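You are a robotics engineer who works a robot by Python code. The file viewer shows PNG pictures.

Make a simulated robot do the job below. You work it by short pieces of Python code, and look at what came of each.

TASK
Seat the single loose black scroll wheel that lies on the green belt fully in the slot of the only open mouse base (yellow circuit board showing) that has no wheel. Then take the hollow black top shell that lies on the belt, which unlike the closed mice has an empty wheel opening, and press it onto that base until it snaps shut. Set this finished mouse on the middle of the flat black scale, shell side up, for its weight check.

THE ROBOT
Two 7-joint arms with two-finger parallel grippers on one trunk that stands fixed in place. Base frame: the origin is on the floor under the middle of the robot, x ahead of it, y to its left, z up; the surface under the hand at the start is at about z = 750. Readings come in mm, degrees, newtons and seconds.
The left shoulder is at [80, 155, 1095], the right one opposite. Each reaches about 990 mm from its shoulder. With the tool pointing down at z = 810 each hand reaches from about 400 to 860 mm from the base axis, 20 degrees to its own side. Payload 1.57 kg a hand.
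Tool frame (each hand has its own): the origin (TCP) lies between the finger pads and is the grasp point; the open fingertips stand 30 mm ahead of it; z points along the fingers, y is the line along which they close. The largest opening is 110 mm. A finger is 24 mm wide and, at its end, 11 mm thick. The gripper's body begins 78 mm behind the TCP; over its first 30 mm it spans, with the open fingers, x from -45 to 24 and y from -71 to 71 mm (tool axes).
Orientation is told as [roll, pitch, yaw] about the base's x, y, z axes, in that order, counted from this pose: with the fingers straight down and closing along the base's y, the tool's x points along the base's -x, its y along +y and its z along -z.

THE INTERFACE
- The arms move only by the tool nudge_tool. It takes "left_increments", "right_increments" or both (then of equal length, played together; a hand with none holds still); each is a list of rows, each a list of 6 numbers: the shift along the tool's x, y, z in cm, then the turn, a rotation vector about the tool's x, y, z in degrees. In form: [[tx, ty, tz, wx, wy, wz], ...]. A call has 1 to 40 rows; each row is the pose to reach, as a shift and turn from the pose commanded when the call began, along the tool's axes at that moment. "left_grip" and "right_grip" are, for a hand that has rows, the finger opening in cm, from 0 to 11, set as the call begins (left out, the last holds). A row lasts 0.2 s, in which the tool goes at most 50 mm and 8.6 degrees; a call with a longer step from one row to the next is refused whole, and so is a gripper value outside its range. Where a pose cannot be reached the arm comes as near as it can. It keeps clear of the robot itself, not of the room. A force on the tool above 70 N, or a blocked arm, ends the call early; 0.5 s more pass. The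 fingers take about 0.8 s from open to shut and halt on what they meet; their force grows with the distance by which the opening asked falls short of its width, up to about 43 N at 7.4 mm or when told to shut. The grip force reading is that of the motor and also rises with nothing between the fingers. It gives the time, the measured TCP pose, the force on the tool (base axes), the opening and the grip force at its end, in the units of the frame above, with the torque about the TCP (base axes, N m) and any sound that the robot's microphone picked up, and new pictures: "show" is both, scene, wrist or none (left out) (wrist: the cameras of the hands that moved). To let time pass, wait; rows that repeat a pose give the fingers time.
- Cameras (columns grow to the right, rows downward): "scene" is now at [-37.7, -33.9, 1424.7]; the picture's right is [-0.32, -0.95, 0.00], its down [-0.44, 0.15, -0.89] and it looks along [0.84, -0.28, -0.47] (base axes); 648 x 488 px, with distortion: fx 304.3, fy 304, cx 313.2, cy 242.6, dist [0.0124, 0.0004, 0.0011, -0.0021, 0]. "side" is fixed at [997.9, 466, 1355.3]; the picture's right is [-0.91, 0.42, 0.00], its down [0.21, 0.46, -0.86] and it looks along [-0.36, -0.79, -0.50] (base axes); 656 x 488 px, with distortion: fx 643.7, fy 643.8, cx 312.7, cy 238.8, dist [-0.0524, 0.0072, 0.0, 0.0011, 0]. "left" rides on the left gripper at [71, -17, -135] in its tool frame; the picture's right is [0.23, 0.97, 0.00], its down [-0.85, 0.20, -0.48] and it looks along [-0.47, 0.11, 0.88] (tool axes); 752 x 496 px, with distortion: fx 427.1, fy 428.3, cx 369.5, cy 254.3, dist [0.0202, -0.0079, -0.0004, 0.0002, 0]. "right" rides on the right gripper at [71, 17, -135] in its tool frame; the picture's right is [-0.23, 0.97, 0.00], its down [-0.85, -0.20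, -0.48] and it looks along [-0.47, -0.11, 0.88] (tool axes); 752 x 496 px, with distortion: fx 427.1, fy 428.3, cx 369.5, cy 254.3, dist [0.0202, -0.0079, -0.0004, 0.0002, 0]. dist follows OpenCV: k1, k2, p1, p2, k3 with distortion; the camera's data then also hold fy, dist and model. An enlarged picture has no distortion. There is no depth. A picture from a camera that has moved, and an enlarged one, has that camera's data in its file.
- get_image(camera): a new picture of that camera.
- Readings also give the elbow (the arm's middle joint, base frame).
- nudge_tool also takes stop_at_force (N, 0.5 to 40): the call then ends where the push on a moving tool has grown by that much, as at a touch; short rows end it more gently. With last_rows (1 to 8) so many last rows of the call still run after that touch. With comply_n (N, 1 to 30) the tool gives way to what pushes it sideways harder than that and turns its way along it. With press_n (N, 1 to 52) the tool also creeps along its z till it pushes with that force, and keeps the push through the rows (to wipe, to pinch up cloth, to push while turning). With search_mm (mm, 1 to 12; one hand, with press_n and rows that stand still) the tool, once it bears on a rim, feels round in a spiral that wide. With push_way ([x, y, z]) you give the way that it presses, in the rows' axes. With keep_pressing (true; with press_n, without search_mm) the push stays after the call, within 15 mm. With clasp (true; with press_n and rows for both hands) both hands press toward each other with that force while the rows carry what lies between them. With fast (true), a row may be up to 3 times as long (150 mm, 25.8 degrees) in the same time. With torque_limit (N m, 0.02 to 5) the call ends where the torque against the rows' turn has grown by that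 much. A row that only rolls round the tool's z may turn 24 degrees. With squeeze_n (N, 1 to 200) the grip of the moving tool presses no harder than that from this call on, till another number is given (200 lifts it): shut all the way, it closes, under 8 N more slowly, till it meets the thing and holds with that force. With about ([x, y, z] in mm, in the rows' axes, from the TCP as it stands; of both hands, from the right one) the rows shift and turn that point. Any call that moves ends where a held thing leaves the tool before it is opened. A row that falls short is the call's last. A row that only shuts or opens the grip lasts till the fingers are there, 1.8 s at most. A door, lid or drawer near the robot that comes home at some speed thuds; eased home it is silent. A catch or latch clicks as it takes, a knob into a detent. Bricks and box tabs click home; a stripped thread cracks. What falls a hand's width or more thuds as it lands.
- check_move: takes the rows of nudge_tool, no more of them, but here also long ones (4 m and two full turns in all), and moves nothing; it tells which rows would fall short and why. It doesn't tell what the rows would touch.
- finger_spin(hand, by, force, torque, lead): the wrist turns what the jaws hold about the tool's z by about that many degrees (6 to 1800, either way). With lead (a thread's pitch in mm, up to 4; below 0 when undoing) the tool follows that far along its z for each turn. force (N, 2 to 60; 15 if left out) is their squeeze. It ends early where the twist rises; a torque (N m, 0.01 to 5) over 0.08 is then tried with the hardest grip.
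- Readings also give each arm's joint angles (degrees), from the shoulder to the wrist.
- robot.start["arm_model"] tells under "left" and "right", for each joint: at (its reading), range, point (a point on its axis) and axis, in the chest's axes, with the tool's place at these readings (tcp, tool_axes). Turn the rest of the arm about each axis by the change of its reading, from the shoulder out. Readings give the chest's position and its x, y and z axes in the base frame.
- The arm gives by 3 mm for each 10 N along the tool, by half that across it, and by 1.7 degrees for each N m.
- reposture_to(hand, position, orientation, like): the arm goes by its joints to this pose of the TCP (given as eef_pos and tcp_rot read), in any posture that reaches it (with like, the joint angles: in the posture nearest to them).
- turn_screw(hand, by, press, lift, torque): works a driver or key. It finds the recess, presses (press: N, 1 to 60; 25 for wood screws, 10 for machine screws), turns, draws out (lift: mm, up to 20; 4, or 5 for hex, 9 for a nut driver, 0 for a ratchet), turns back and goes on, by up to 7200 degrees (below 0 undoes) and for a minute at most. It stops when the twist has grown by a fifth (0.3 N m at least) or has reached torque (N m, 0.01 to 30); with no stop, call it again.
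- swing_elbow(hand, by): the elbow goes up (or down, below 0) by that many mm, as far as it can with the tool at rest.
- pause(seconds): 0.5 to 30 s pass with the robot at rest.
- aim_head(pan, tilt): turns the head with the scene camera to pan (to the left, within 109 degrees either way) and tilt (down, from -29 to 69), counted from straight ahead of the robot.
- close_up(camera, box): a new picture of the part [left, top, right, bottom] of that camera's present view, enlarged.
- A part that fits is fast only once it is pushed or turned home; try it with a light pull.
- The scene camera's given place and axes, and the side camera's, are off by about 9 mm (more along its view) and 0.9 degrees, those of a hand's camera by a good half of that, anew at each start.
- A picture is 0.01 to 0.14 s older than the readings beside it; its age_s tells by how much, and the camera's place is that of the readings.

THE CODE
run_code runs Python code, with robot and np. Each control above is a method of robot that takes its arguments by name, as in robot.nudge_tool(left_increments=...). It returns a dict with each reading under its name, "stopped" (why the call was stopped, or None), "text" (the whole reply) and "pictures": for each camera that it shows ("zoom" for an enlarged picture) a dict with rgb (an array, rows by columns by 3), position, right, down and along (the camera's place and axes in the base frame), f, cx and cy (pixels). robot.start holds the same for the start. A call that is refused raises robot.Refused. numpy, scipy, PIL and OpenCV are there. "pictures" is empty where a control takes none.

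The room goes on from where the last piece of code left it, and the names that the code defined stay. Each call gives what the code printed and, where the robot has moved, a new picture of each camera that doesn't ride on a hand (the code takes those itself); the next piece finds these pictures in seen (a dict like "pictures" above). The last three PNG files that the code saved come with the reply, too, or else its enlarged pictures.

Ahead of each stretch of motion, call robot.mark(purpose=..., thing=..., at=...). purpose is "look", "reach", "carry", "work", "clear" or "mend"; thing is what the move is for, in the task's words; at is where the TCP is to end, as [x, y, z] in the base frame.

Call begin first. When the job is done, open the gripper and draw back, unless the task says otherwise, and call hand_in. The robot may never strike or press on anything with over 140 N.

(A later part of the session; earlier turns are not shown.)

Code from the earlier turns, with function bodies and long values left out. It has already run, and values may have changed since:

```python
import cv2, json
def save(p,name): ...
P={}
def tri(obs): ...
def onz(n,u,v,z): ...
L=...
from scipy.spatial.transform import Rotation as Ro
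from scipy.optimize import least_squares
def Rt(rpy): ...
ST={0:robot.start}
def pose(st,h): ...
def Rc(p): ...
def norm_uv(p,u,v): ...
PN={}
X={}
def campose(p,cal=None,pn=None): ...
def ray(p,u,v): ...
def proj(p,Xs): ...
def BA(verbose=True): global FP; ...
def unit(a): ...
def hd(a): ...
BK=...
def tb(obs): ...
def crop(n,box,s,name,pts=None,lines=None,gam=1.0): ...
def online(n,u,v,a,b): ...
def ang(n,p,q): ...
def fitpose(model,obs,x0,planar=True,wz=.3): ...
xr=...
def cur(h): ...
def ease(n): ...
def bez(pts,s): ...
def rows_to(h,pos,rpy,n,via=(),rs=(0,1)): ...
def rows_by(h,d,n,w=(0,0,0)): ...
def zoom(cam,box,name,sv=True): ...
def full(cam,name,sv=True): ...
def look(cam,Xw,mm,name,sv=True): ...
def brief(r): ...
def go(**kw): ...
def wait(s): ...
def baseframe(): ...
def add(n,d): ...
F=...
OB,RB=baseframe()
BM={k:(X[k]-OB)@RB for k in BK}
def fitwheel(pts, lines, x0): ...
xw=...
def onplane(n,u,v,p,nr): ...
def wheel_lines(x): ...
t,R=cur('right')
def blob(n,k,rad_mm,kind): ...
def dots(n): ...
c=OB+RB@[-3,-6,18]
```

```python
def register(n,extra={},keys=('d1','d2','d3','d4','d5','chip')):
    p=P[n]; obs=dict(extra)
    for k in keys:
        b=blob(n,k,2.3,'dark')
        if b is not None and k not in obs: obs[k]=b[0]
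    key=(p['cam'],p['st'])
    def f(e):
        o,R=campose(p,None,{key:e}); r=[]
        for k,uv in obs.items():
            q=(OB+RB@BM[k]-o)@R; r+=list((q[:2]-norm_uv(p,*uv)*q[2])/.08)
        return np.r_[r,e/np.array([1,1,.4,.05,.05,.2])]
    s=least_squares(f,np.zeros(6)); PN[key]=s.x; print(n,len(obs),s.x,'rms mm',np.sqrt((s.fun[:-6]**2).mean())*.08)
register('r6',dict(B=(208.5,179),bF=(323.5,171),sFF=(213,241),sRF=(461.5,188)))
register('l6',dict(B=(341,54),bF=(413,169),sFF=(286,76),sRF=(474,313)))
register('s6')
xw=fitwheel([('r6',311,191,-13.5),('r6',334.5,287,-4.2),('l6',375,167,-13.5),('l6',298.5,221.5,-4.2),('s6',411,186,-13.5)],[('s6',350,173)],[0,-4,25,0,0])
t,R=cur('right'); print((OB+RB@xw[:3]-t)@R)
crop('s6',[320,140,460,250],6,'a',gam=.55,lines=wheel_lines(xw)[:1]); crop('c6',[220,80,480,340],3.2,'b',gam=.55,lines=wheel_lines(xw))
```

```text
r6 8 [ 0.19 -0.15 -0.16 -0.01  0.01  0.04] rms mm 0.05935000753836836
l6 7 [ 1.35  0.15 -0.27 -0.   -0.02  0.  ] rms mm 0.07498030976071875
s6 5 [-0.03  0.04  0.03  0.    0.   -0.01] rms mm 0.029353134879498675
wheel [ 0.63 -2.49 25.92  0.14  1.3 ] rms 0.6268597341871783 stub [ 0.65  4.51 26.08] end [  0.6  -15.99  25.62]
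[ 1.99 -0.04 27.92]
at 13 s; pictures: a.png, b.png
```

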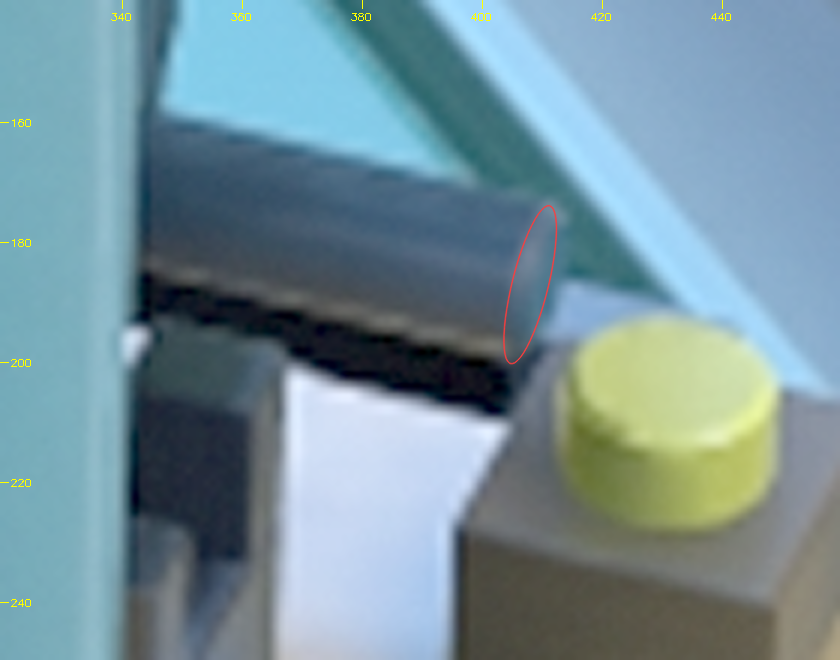

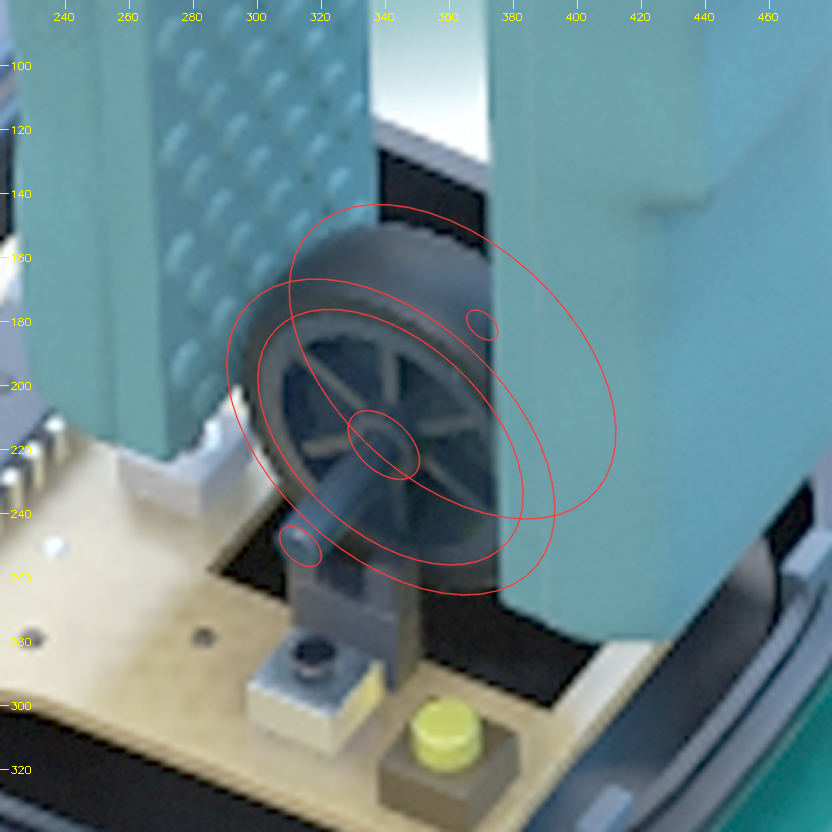

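```python
def rows_b(h,ds):
    p0,Ra=cur(h); return [[float(v) for v in np.r_[Ra.T@(RB@np.array(d,float))/10,0,0,0]] for d in ds]
r=go(right_increments=rows_b('right',[[-.45,-.3,-1.0],[-.55,-.35,-2.6],[-.55,-.35,-4.3],[-.55,-.35,-5.8],[-.55,-.35,-6.9],[-.55,-.35,-7.5]]),stop_at_force=3)
t,R=cur('right'); print('tcp',(t-OB)@RB)
def views(i):
    c=OB+RB@[-3,-6,16]
    look('right',c,70,f'r{i}',False); look('left',c,70,f'l{i}',False); look('side',c+RB@[0,-2,0],70,f's{i}',False); look('scene',c,110,f'c{i}',False)
    for n in 'rlsc': dots(f'{n}{i}')
    crop(f's{i}',[80,60,560,420],2,'s',gam=.6); crop(f'r{i}',[100,20,660,460],1.8,'r',gam=.65); crop(f'l{i}',[100,20,660,460],1.8,'l',gam=.55)
views(7)
```

```text
time: 14.2
left_eef_pos: [605.6, 9.1, 1055.9]
left_tcp_rot: [0.1, 0.1, 0.0]
left_ft_force: [0.7, -0.2, -0.5]
left_torque: [0.0, -0.03, -0.02]
left_finger_gap: 109.9
left_grasp_force: 0.0
left_joint angles: [-18.5, 30.0, 0.2, 89.7, -9.9, 63.4, 23.4]
right_eef_pos: [645.9, -193.2, 799.0]
right_tcp_rot: [0.0, 0.2, -46.5]
right_ft_force: [-1.1, 0.4, 0.2]
right_torque: [-0.01, -0.01, -0.01]
right_finger_gap: 22.0
right_grasp_force: 11.9
right_joint angles: [-6.9, 52.6, -17.1, 93.1, 7.6, 35.1, 36.7]
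right joints allow a turn about the tool's z of: [160.0, -260.0]
stopped in row 5 (right hand): the force on the tool changed by as much as was asked; the commanded pose now lies on the row's line, as far along as the tool got
tcp [-2.06 -1.74 50.14]
r7 d1 [407.06 456.26] off mm [-1.15  0.69]
r7 d2 [496.72  91.52] off mm [-1.12  0.64]
r7 d3 [412.06 162.74] off mm [-1.14  0.76]
r7 chip [648.72 218.89] off mm [-1.09  0.75]
l7 d2 [588.14 321.03] off mm [-1.12 -0.11]
l7 d3 [479.6  263.32] off mm [-1.18 -0.08]
s7 d2 [356.79 386.54] off mm [-0.08 -0.08]
s7 d3 [339.05 325.54] off mm [-0.2  -0.05]
s7 d4 [130.57 342.83] off mm [-0.06 -0.08]
s7 d5 [ 51.79 323.36] off mm [-0.06 -0.03]
s7 chip [197.92 392.87] off mm [-0.05 -0.14]
c7 d2 [230.14 279.28] off mm [-0.12  0.04]
c7 d3 [283.52 278.41] off mm [-0.13 -0.01]
at 14 s; pictures: scene, side, s.png, r.png, l.png
```

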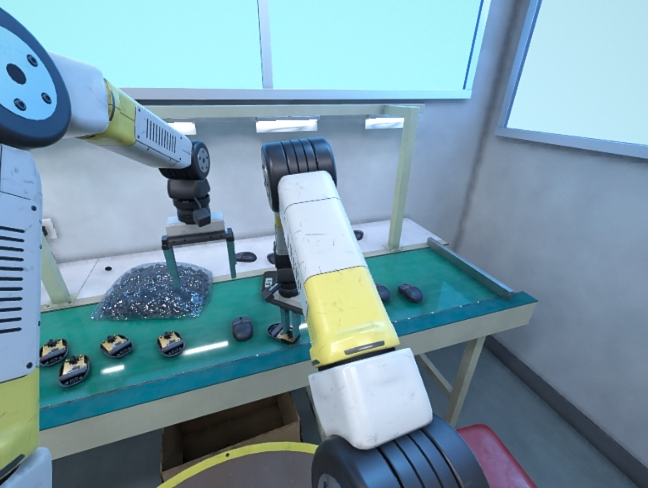

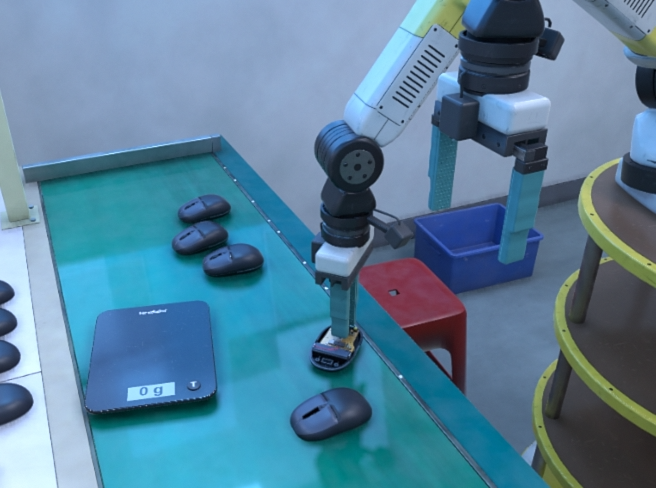

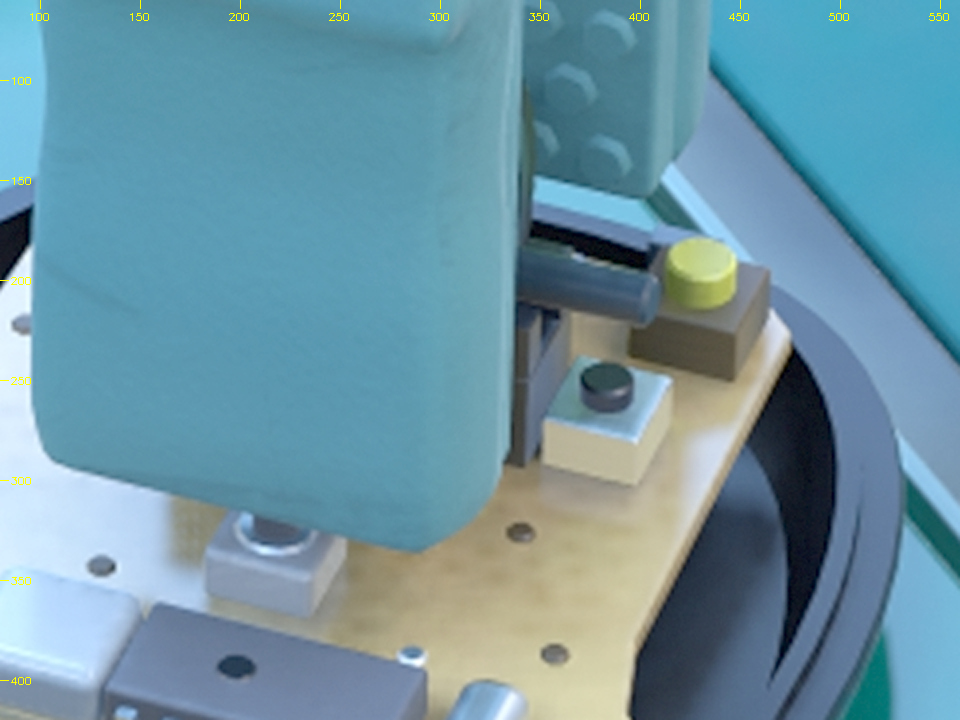

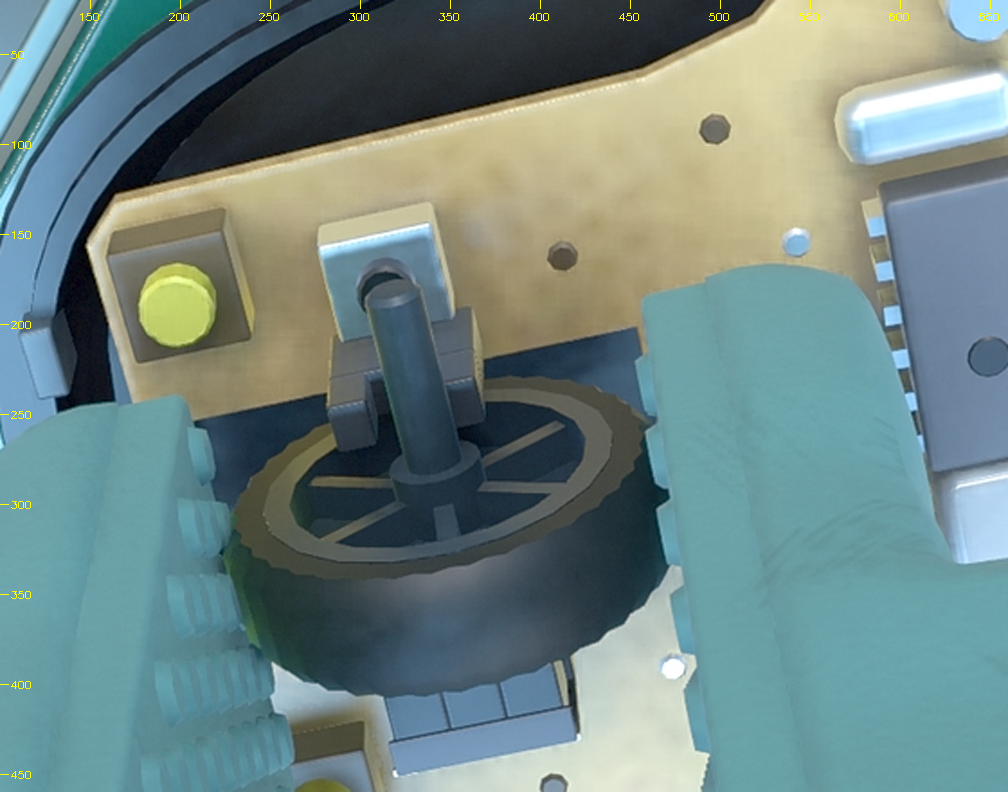

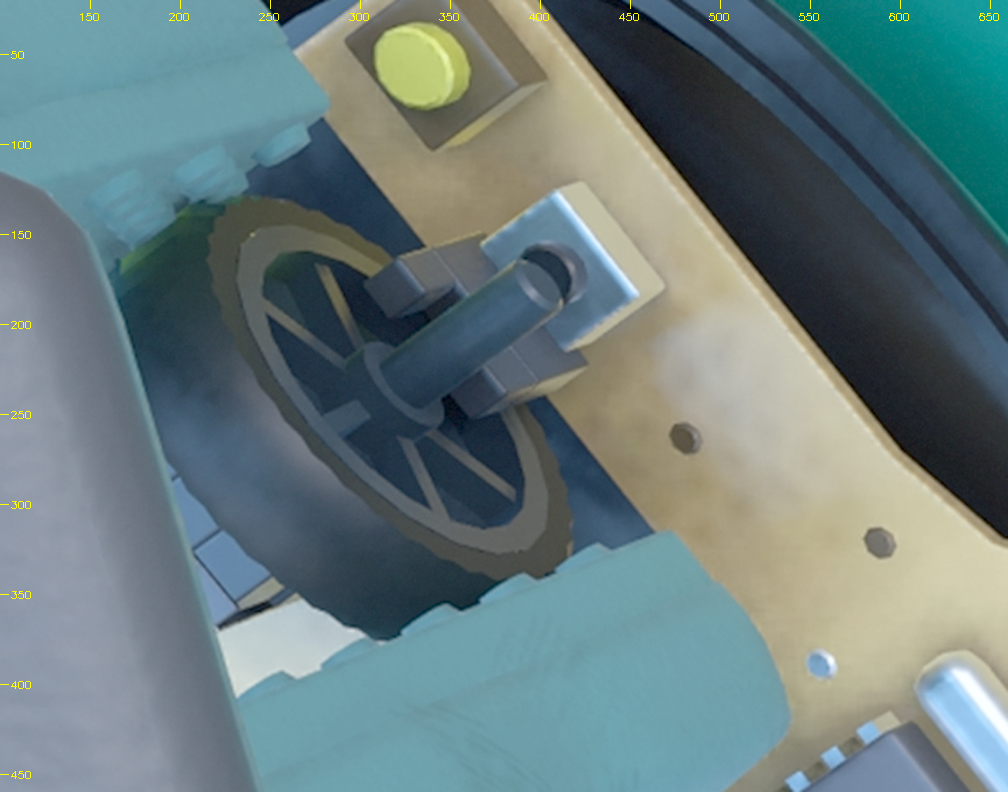

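```python
register('r7',dict(B=(198.5,193),sRF=(453.5,201),pF=(295.5,257),v1=(473.5,390.5)))
register('l7',dict(B=(331,56),pF=(319,179)))
register('s7')
xw=fitwheel([('r7',318,181,-13.5),('r7',342,277,-4.2),('l7',401,178,-13.5),('l7',324,233.5,-4.2),('s7',406,210,-13.5)],[('s7',345,197.5)],[0,-4,25,0,0])
t,R=cur('right'); print((OB+RB@xw[:3]-t)@R)
print((P['r7']['position']-t)@R,(P['r6']['position']-pose(6,'right')[0])@pose(6,'right')[1])
for i in (5,6,7): print(ST[i]['right_joint angles'],ST[i]['chest position'],ST[i]['chest axes'])
crop('c7',[220,80,480,340],3.2,'b',gam=.55)
```

```text
r7 8 [ 1.07 -0.79  0.07 -0.01  0.01  0.1 ] rms mm 0.0512758771649152
l7 4 [ 0.92 -0.01  0.12  0.    0.03 -0.03] rms mm 0.03792925882382331
s7 5 [ 0.03  0.06 -0.07  0.    0.01  0.03] rms mm 0.04744057619304767
wheel [-1.07 -2.83 22.   -0.27  2.14] rms 0.6140519195189041 stub [-1.1   4.17 22.26] end [ -1.   -16.32  21.49]
[ 0.99 -1.   28.14]
[  70.18   14.87 -134.56] [  71.72   16.74 -135.05]
[-7.6, 50.6, -17.5, 93.7, 7.3, 36.5, 37.1] [83.9, -1.1, 1094.1] [[1.0, 0.0, -0.0038], [0.0, 1.0, 0.0003], [0.0038, -0.0003, 1.0]]
[-6.9, 52.0, -17.2, 93.4, 7.5, 35.4, 36.6] [83.9, -1.2, 1094.1] [[1.0, 0.0, -0.0038], [0.0, 1.0, 0.0003], [0.0038, -0.0003, 1.0]]
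[-6.9, 52.6, -17.1, 93.1, 7.6, 35.1, 36.7] [83.9, -1.2, 1094.1] [[1.0, 0.0, -0.0038], [0.0, 1.0, 0.0003], [0.0038, -0.0003, 1.0]]
at 14 s; pictures: b.png
```

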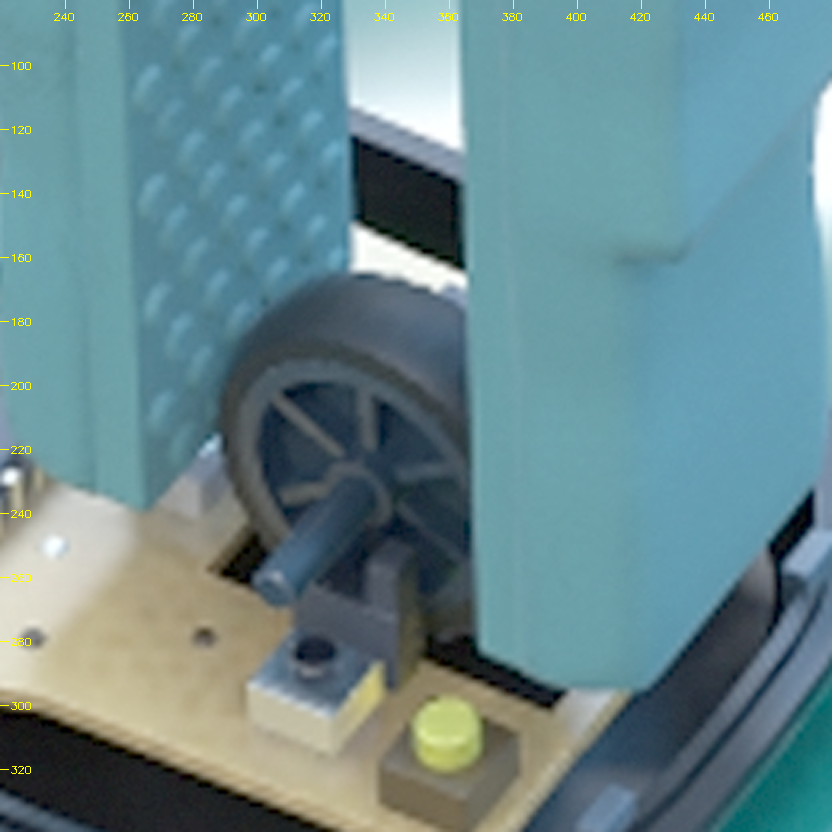

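```python
r=go(right_increments=rows_b('right',[[.7,0,0],[.85,0,-.5],[.85,0,-1.4],[.85,0,-2.4],[.85,0,-3.2],[.85,0,-3.6]]),stop_at_force=3)
t,R=cur('right'); print('tcp',(t-OB)@RB)
views(8)
```

```text
time: 15.8
left_eef_pos: [605.5, 9.1, 1056.0]
left_tcp_rot: [0.1, 0.1, 0.0]
left_ft_force: [1.3, 0.4, 1.0]
left_torque: [-0.02, 0.01, 0.0]
left_finger_gap: 109.9
left_grasp_force: 0.1
left_joint angles: [-18.5, 30.0, 0.2, 89.7, -9.9, 63.4, 23.4]
right_eef_pos: [644.0, -196.3, 795.3]
right_tcp_rot: [0.0, 0.2, -46.5]
right_ft_force: [0.0, -0.2, 1.7]
right_torque: [-0.01, 0.0, -0.01]
right_finger_gap: 22.0
right_grasp_force: 12.5
right_joint angles: [-6.7, 52.8, -17.0, 93.3, 7.6, 34.7, 36.6]
right joints allow a turn about the tool's z of: [160.0, -260.0]
tcp [ 1.45 -0.81 46.44]
r8 d1 [415.55 439.01] off mm [-0.15 -0.8 ]
r8 d2 [506.85  76.3 ] off mm [-0.11 -0.65]
r8 d3 [421.74 147.79] off mm [-0.13 -0.51]
l8 d2 [588.33 321.51] off mm [-1.07 -0.08]
l8 d3 [479.96 264.07] off mm [-1.11 -0.03]
s8 d1 [ 92.4  222.31] off mm [-0.09  0.06]
s8 d2 [356.74 386.78] off mm [-0.08 -0.05]
s8 d3 [338.83 325.65] off mm [-0.23 -0.04]
s8 d4 [130.86 342.75] off mm [-0.03 -0.09]
s8 d5 [ 51.56 323.43] off mm [-0.09 -0.02]
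s8 chip [197.84 393.02] off mm [-0.06 -0.12]
c8 d2 [230.14 279.28] off mm [-0.08  0.09]
c8 d3 [283.4  278.36] off mm [-0.11  0.03]
at 16 s; pictures: scene, side, s.png, r.png, l.png
```

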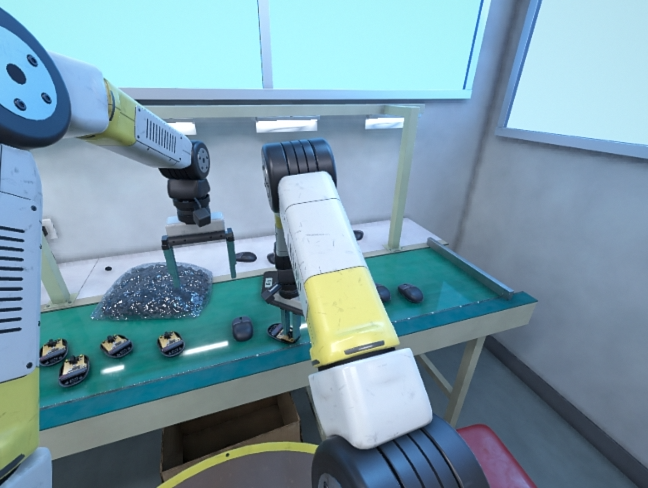

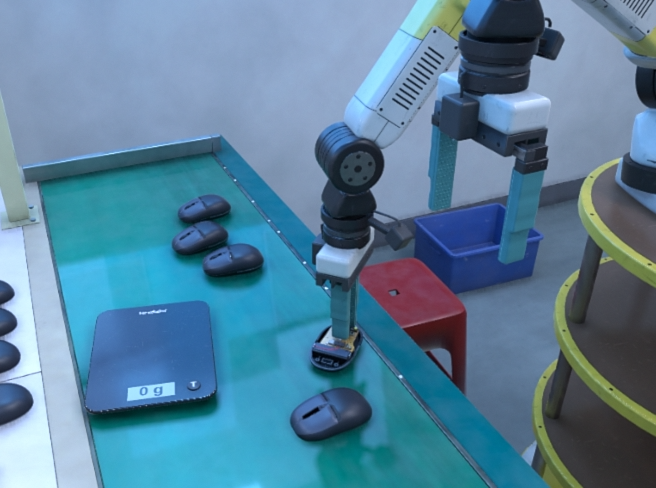

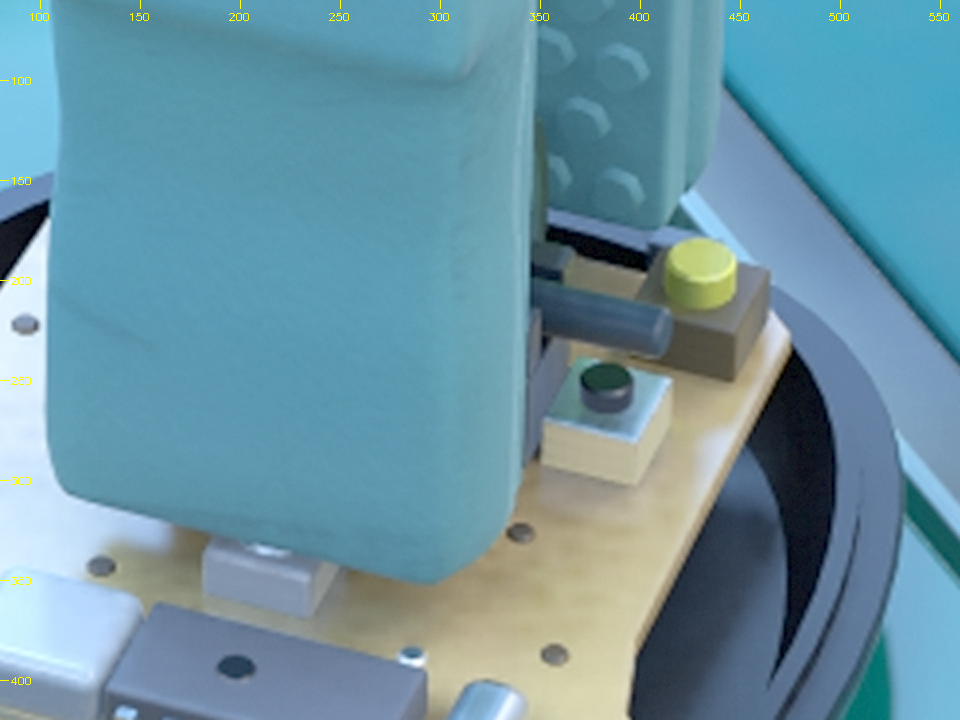

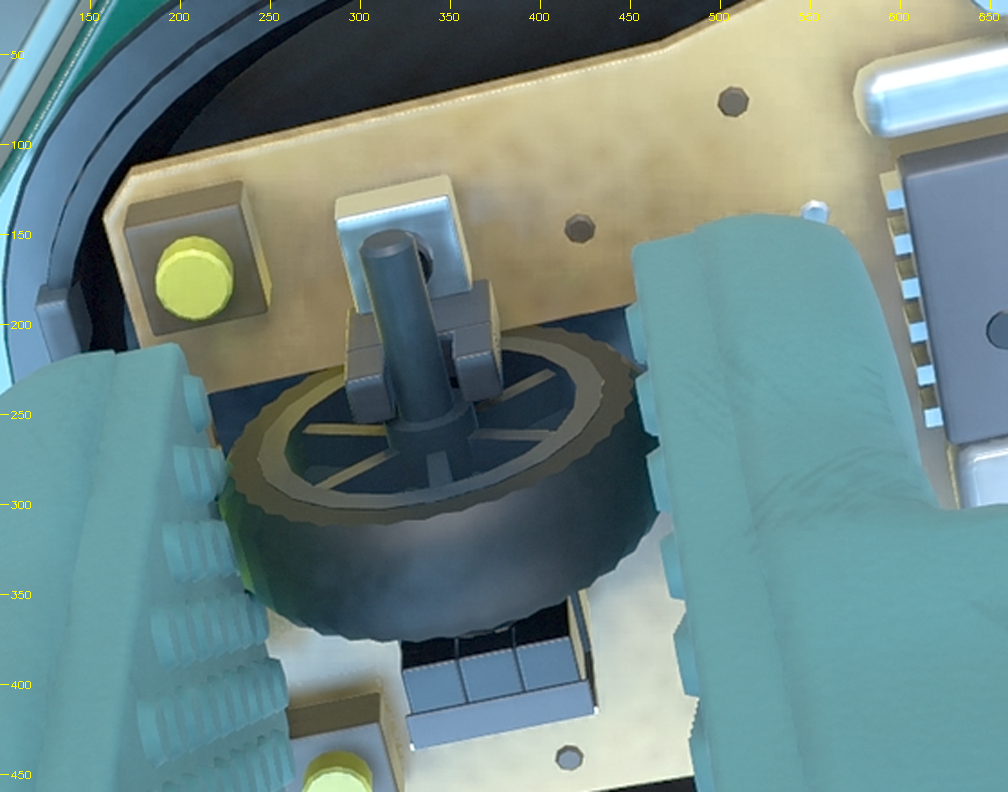

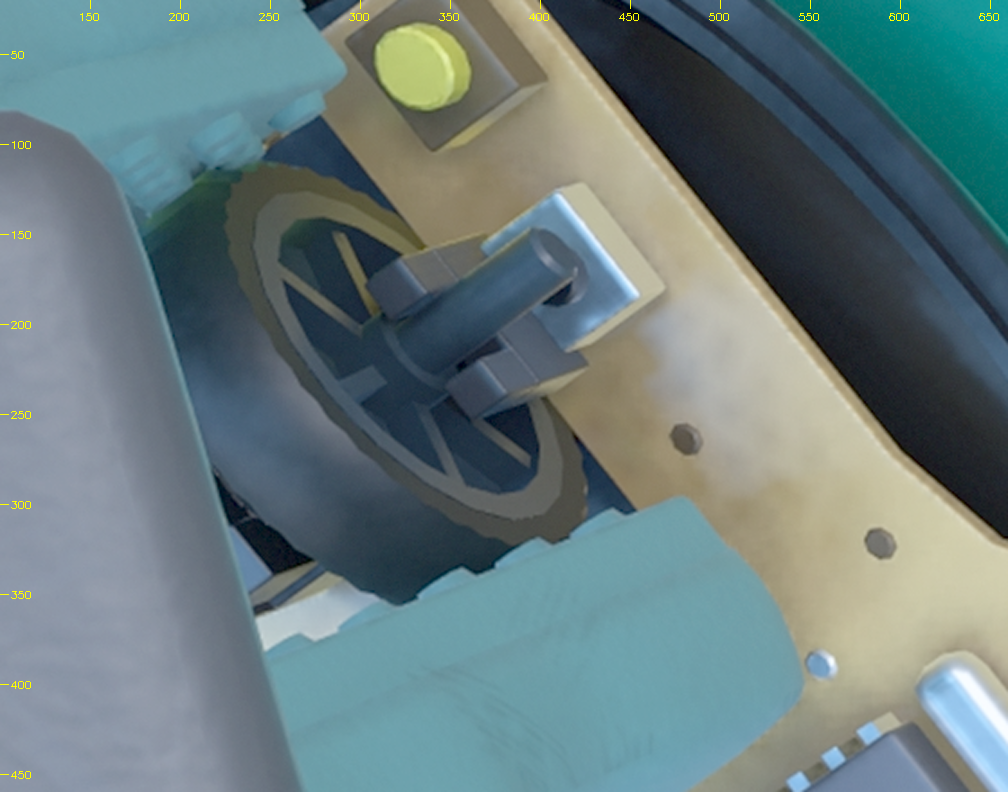

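```python
register('r8',dict(B=(208,177.5),pF=(306,242),pR=(366,230)))
register('l8',dict(B=(331.5,56.5),pF=(319.5,179.5)))
register('s8')
xw=fitwheel([('r8',314.5,154,-13.5),('r8',339,250,-4.2),('r8',340,255.5,-3.5),('l8',409,160,-13.5),('l8',327,217.5,-3.5),('s8',412,226,-13.5)],[('s8',352,214.5)],[0,-4,25,0,0])
print(tb([('r8',314.5,154),('l8',409,160),('s8',412,226)]))
crop('c8',[220,80,480,340],3.2,'b',gam=.55)
crop('s8',[320,160,460,300],6,'a',gam=.55,lines=wheel_lines(xw)[:1])
```

```text
r8 6 [ 0.06  0.49 -0.31 -0.03  0.01  0.11] rms mm 0.07342715314680333
l8 4 [ 0.9  -0.07  0.11  0.01  0.03 -0.04] rms mm 0.04319565666499346
s8 6 [ 0.08  0.12 -0.12  0.01  0.01  0.05] rms mm 0.05794079507407049
wheel [ 0.15 -3.06 19.11 -0.36  2.87] rms 1.094042787051073 stub [ 0.1   3.93 19.46] end [  0.23 -16.54  18.43]
(array([  0.13, -16.85,  19.  ]), [0.06, 0.05, 0.05])
at 16 s; pictures: b.png, a.png
```

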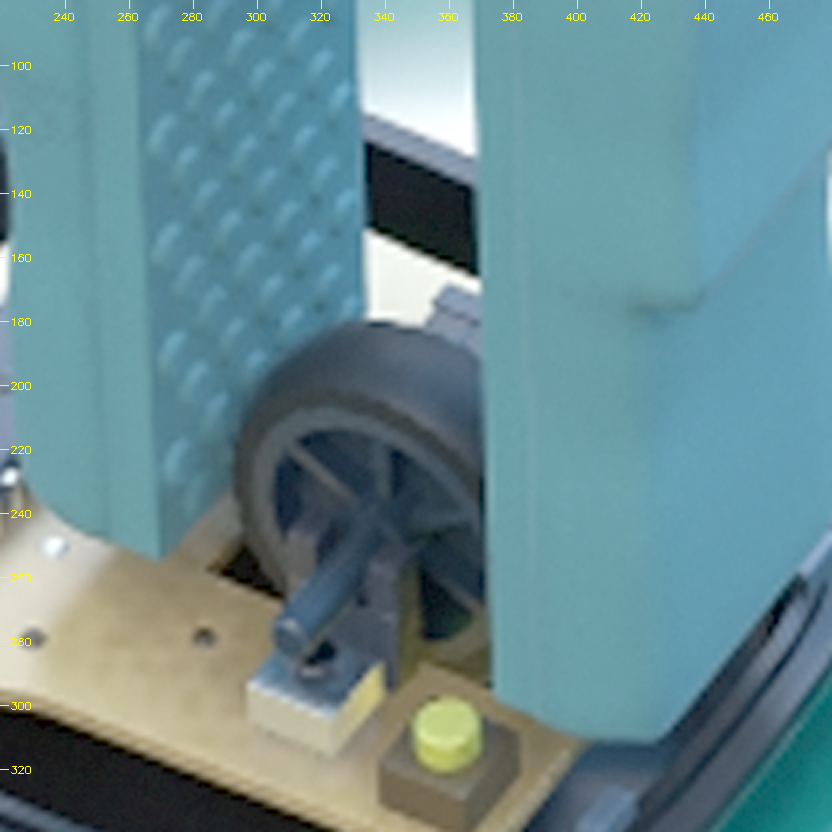

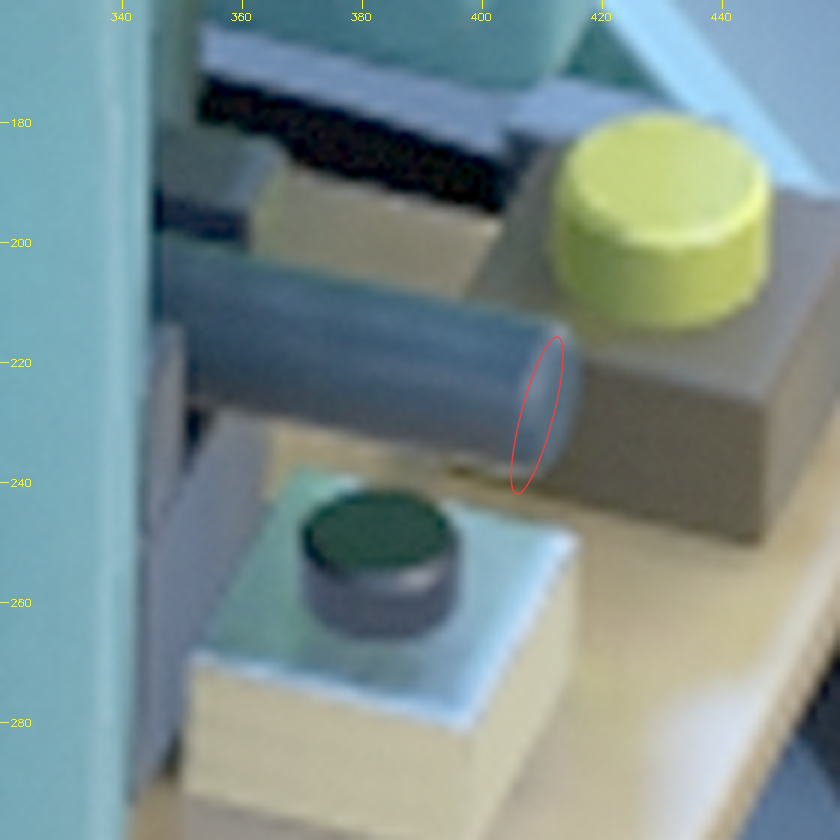

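```python
r=wait(1.0)
cr=xr[:3]+[0,0,15]
look('left',cr,70,'lref3'); look('scene',cr,130,'cref3'); 
try: look('side',cr,90,'sref3')
except Exception as e: print(e)
```

```text
time: 16.8
left_eef_pos: [605.6, 9.1, 1056.0]
left_tcp_rot: [0.1, 0.1, 0.0]
left_ft_force: [-0.3, 1.0, -0.3]
left_mean force: [0.08, -0.37, 0.08]
left_torque: [0.01, 0.02, 0.0]
left_finger_gap: 109.9
left_grasp_force: 0.0
left_joint angles: [-18.5, 30.1, 0.2, 89.7, -9.9, 63.4, 23.4]
right_eef_pos: [644.0, -196.2, 795.2]
right_tcp_rot: [-0.1, 0.2, -46.5]
right_ft_force: [0.2, 1.0, 3.3]
right_mean force: [0.07, -0.06, 2.2]
right_torque: [0.01, -0.02, -0.01]
right_finger_gap: 22.0
right_grasp_force: 12.1
right_joint angles: [-6.7, 52.8, -17.0, 93.2, 7.6, 34.7, 36.6]
520 is not a number from 0 to 488
at 17 s; pictures: scene, side, lref3.png, cref3.png
```

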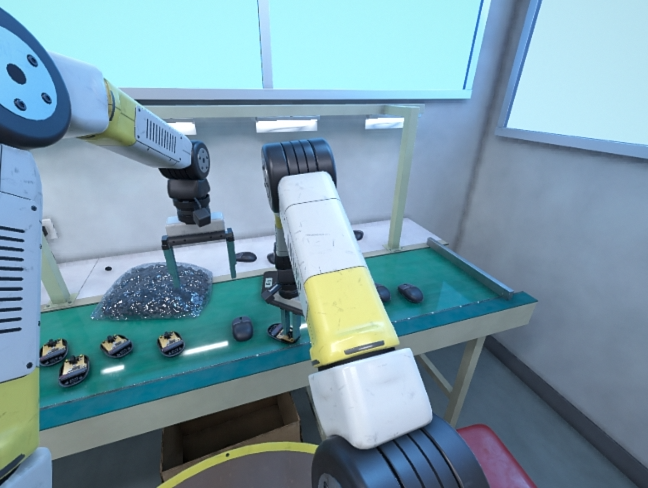

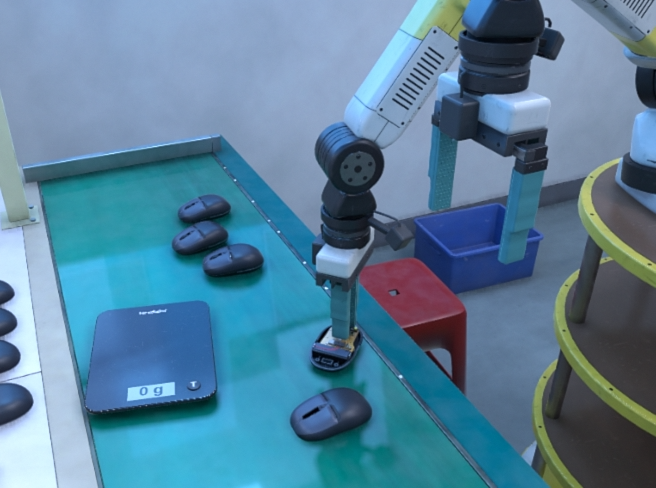

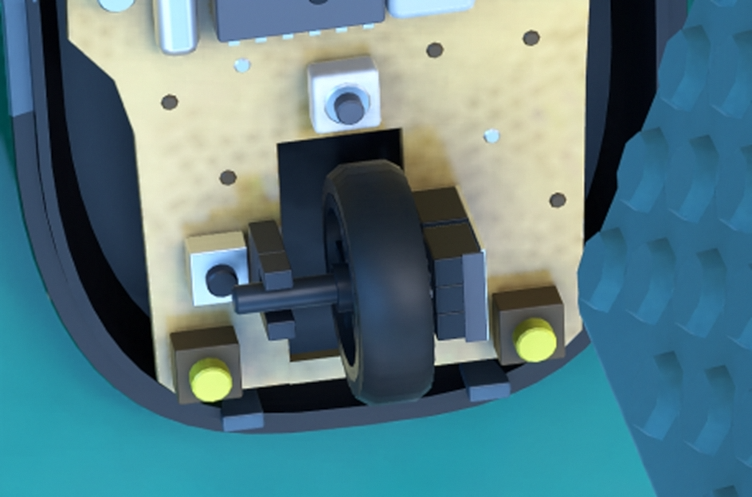

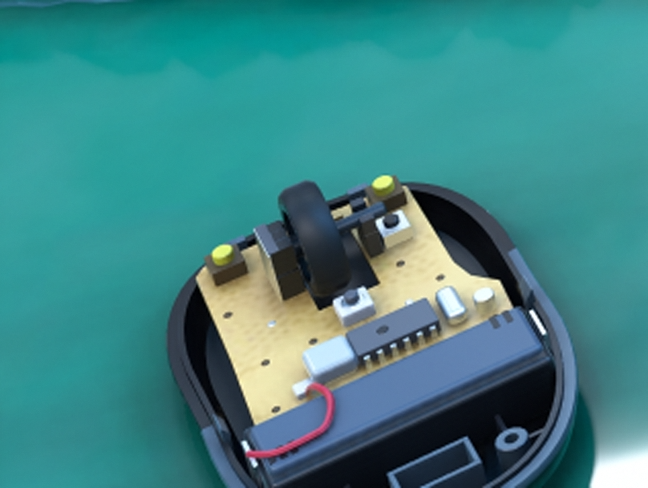

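```python
def fitpose(model,obs,x0,z0=None,wz=.3,wt=.1):
    z0=OB[2] if z0 is None else z0
    def f(x):
        R=Ro.from_euler('xyz',x[3:],degrees=True).as_matrix(); r=[]
        for k,n,u,v in obs:
            o,d=ray(P[n],u,v); w=x[:3]+R@model[k]-o; r.append(np.cross(w,d)/(0.06+0.0002*np.linalg.norm(w)))
        return np.r_[np.ravel(r),(x[2]-z0)/wz,x[3]/wt,x[4]/wt]
    s=least_squares(f,x0); return s.x,np.sqrt((s.fun**2).mean())
for n,d,pts in [('lref3',dict(A=(535,342),B=(210,383),bF=(222,282),bC=(348,108),d1=(558,200),d2=(169,102),d3=(228,177),d4=(434,50),d5=(531,38),sRF=(277,143),sRE=(402,127),pF=(282,330),pR=(278,283)),[(235,300),(330,290)]),
            ('cref3',dict(A=(221.5,252),B=(382.5,182),bF=(391,219),bC=(351,294),d1=(228,315),d2=(440,277),d3=(401,263.5),d4=(314,341),d5=(265.5,363),chip=(383.5,329),postF=(511,439)),[(383,209),(345,223)])]:
    x,e=fitpose(BM,[(k,n,*uv) for k,uv in d.items()],xr); R_=Ro.from_euler('xyz',x[3:],degrees=True).as_matrix()
    print(x,e,[(onplane(n,*uv,x[:3],R_[:,0])-x[:3])@R_ for uv in pts])
views(9)
look('right',OB+RB@[0,-7,16],36,'rz',False); crop('rz',[0,0,752,496],1.4,'r',gam=.5)
look('scene',OB+RB@[0,-4,16],70,'cz',False); crop('cz',[0,0,648,488],1.4,'s',gam=.5)
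```

```text
[755.47 152.41 748.86  -0.01  -0.    21.22] 0.5604748376287116 [array([  0.  , -13.03,  18.3 ]), array([-0.  , -4.12, 18.63])]
[754.91 153.12 748.86  -0.02  -0.01  20.99] 0.31247555327649673 [array([ -0.  , -12.78,  18.12]), array([ 0.  , -5.52, 18.7 ])]
r9 d1 [415.81 439.49] off mm [-0.07 -0.81]
r9 d2 [506.93  76.59] off mm [-0.05 -0.67]
r9 d3 [421.81 148.02] off mm [-0.07 -0.54]
r9 chip [659.11 202.69] off mm [-0.03 -0.7 ]
l9 d2 [588.52 321.44] off mm [-1.09 -0.03]
l9 d3 [480.14 263.95] off mm [-1.13  0.02]
s9 d1 [ 92.48 222.3 ] off mm [-0.08  0.06]
s9 d2 [356.81 386.89] off mm [-0.08 -0.04]
s9 d3 [338.76 325.63] off mm [-0.24 -0.04]
s9 d4 [131.04 342.85] off mm [-0.01 -0.08]
s9 d5 [ 51.85 323.33] off mm [-0.06 -0.03]
s9 chip [197.93 392.97] off mm [-0.04 -0.12]
c9 d2 [230.09 279.35] off mm [-0.09  0.1 ]
c9 d3 [283.46 278.46] off mm [-0.1   0.05]
at 17 s; pictures: l.png, r.png, s.png
```

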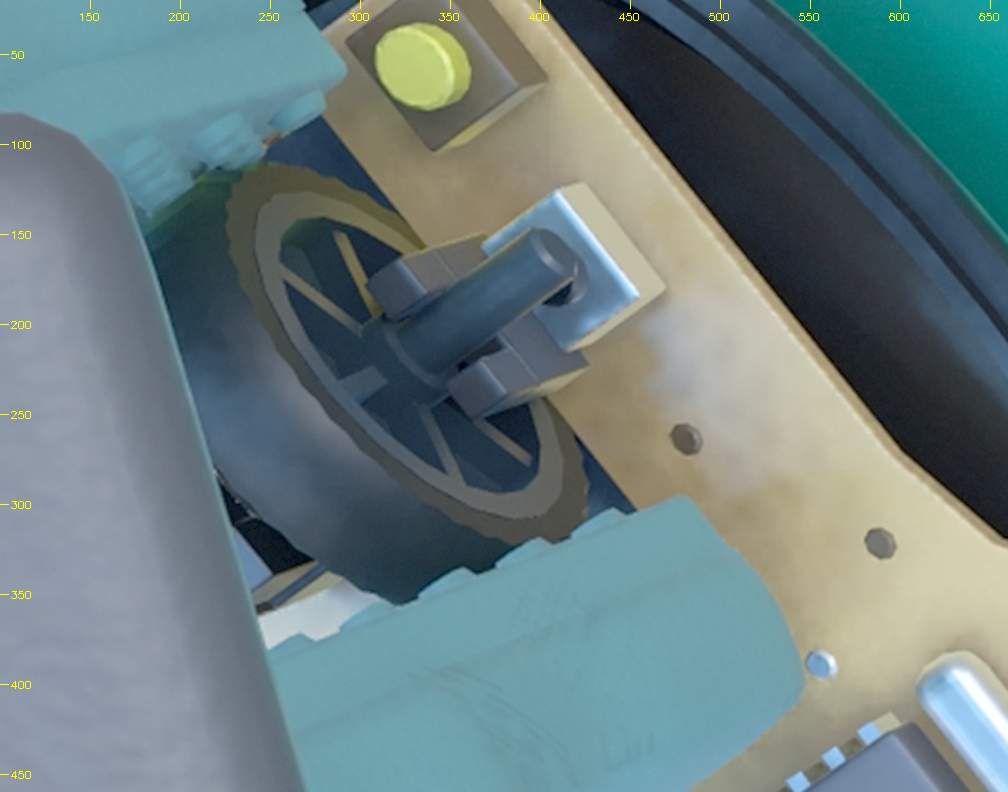

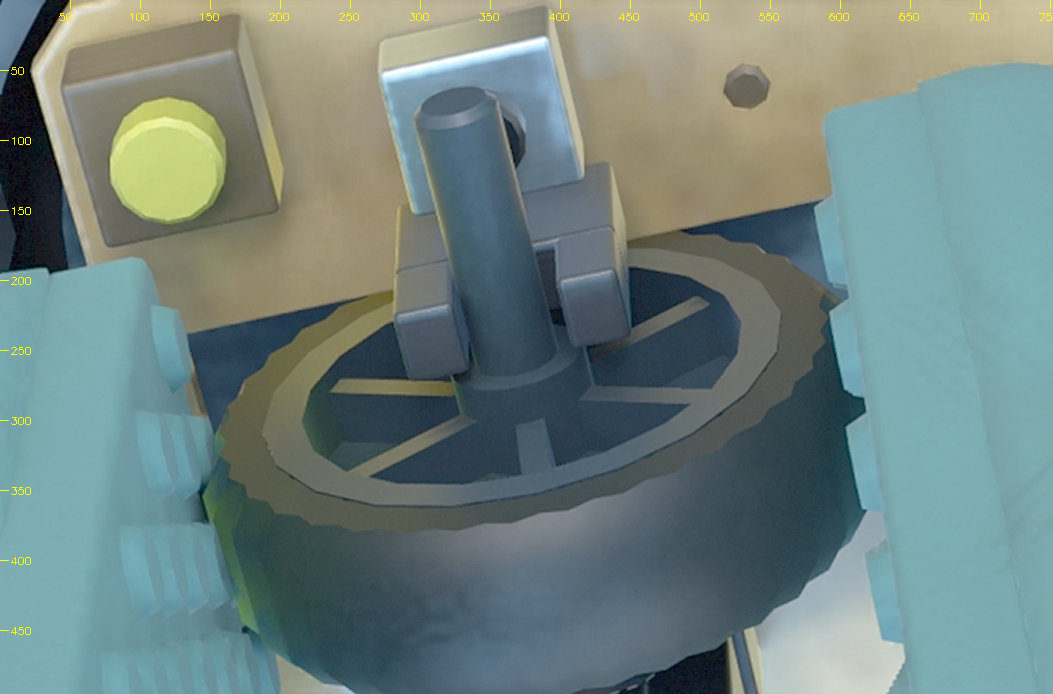

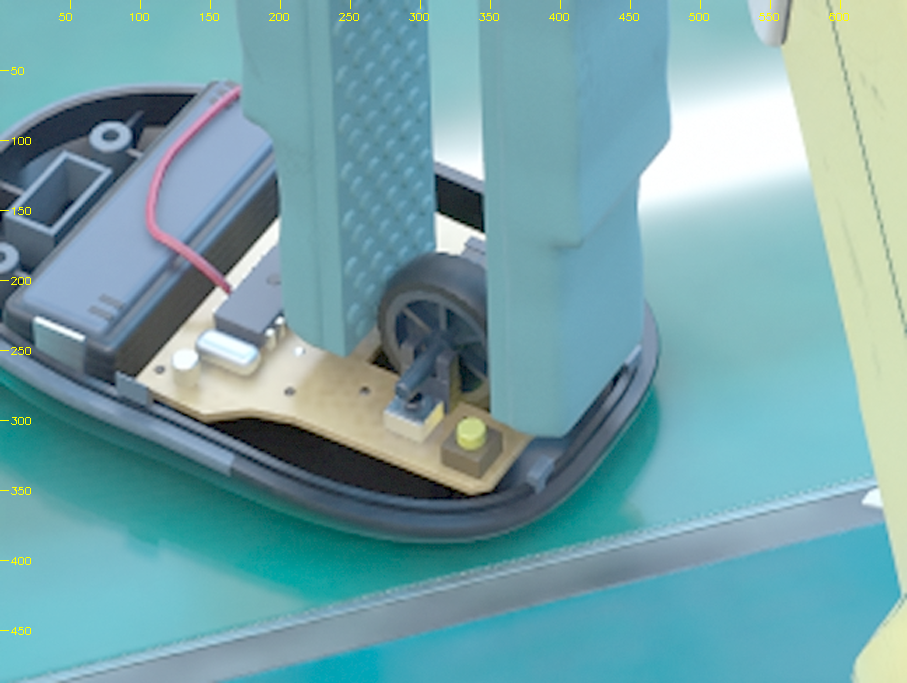

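```python
def warp(n,ref):
    a,b=P[n],P[ref]; s=a['f']/b['f']
    M=np.array([[s,0,a['cx']-s*b['cx']],[0,s,a['cy']-s*b['cy']]])
    return cv2.warpAffine(np.asarray(a['rgb']).astype(np.float32),M,(b['rgb'].shape[1],b['rgb'].shape[0]),flags=cv2.INTER_CUBIC|cv2.WARP_INVERSE_MAP)
def edge(im):
    g=cv2.GaussianBlur(np.sqrt(np.clip(im,0,255)),(0,0),1.0)
    return np.minimum(np.sqrt((cv2.Sobel(g,-1,1,0)**2+cv2.Sobel(g,-1,0,1)**2).sum(2)),4).astype(np.float32)
def shift(E,Er,box,m=8):
    x0,y0,x1,y1=box; c=cv2.matchTemplate(E[y0-m:y1+m,x0-m:x1+m],Er[y0:y1,x0:x1],cv2.TM_CCOEFF_NORMED)
    c=cv2.resize(c,None,fx=10,fy=10,interpolation=cv2.INTER_CUBIC); j,i=np.unravel_index(c.argmax(),c.shape)
    return np.array([(i+.5)/10-.5-m,(j+.5)/10-.5-m,c.max()])
Er=edge(warp('r6','r6'))
for n in ['rw4','rc5','r7','r8','r9']:
    E=edge(warp(n,'r6'))
    print(n,{k:shift(E,Er,b) for k,b in dict(end=[297,183,327,206],ring=[250,305,420,355],spokeL=[262,290,312,335],fingR=[452,200,500,260],fingL=[165,300,212,440]).items()})
print(tri([('r8',452,156),('l8',481,295)])[0]@np.eye(3)-OB, tb([('r8',452,156),('l8',481,295)]), tb([('r8',200,210),('l8',293,60),('s8',414,175)]))
```

```text
rw4 {'end': array([-0.65,  0.55,  0.55]), 'ring': array([0.45, 0.25, 0.9 ]), 'spokeL': array([0.45, 0.25, 0.93]), 'fingR': array([0.15, 0.35, 0.94]), 'fingL': array([0.45, 0.15, 0.73])}
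rc5 {'end': array([-0.15,  0.15,  0.82]), 'ring': array([0.25, 0.15, 0.96]), 'spokeL': array([0.35, 0.05, 0.94]), 'fingR': array([0.15, 0.15, 0.96]), 'fingL': array([ 0.15, -0.15,  0.88])}
r7 {'end': array([0.15, 1.85, 0.87]), 'ring': array([0.55, 2.55, 0.84]), 'spokeL': array([0.55, 0.35, 0.81]), 'fingR': array([0.35, 0.55, 0.96]), 'fingL': array([ 0.15, -0.25,  0.88])}
r8 {'end': array([0.05, 2.05, 0.92]), 'ring': array([0.55, 2.55, 0.85]), 'spokeL': array([0.65, 0.45, 0.8 ]), 'fingR': array([0.25, 0.45, 0.97]), 'fingL': array([-0.05, -0.05,  0.9 ])}
r9 {'end': array([0.05, 2.15, 0.91]), 'ring': array([0.55, 2.55, 0.85]), 'spokeL': array([0.65, 0.45, 0.81]), 'fingR': array([0.15, 0.45, 0.97]), 'fingL': array([-0.05, -0.15,  0.9 ])}
[-0.48 17.45 16.77] (array([-11.68, -12.97,  16.77]), [0.02, 0.02]) (array([ 11.94, -12.97,  16.45]), [0.12, 0.2, 0.32])
at 17 s; pictures: none, as the robot has not moved
```

```python
t,R=cur('right')
robot.mark(purpose='work',thing='scroll wheel: push its stub into the encoder in the slot',at=[float(v) for v in (t+RB@[0,3.6,0]).round(1)])
r=go(right_increments=rows_b('right',[[0,.4,.2],[0,1.0,.25],[0,1.6,.25],[0,2.2,.25],[0,2.8,.25],[0,3.3,.25],[0,3.6,.25],[0,3.6,.25],[0,3.6,.25],[0,3.6,.25]]),stop_at_force=5)
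t,R=cur('right'); print('tcp',(t-OB)@RB)
views(10)
```

```text
time: 19.0
left_eef_pos: [605.5, 9.1, 1056.0]
left_tcp_rot: [0.1, 0.1, 0.0]
left_ft_force: [0.6, 0.4, -1.3]
left_mean force: [0.37, -0.31, -0.24]
left_torque: [0.01, -0.01, 0.02]
left_finger_gap: 109.9
left_grasp_force: 0.0
left_joint angles: [-18.5, 30.1, 0.2, 89.7, -9.9, 63.5, 23.4]
right_eef_pos: [647.9, -198.6, 795.3]
right_tcp_rot: [0.0, 0.2, -46.5]
right_ft_force: [-1.6, 0.7, 1.9]
right_mean force: [-1.09, 0.46, 2.17]
right_torque: [0.03, 0.01, 0.01]
right_finger_gap: 22.0
right_grasp_force: 12.2
right_joint angles: [-6.3, 53.1, -16.9, 92.5, 7.6, 35.1, 36.3]
right joints allow a turn about the tool's z of: [160.0, -260.0]
tcp [ 0.21  3.55 46.44]
c10 d1 [401.96 189.37] off mm [ 0.66 -0.04]
at 19 s; pictures: scene, side, s.png, r.png, l.png
```

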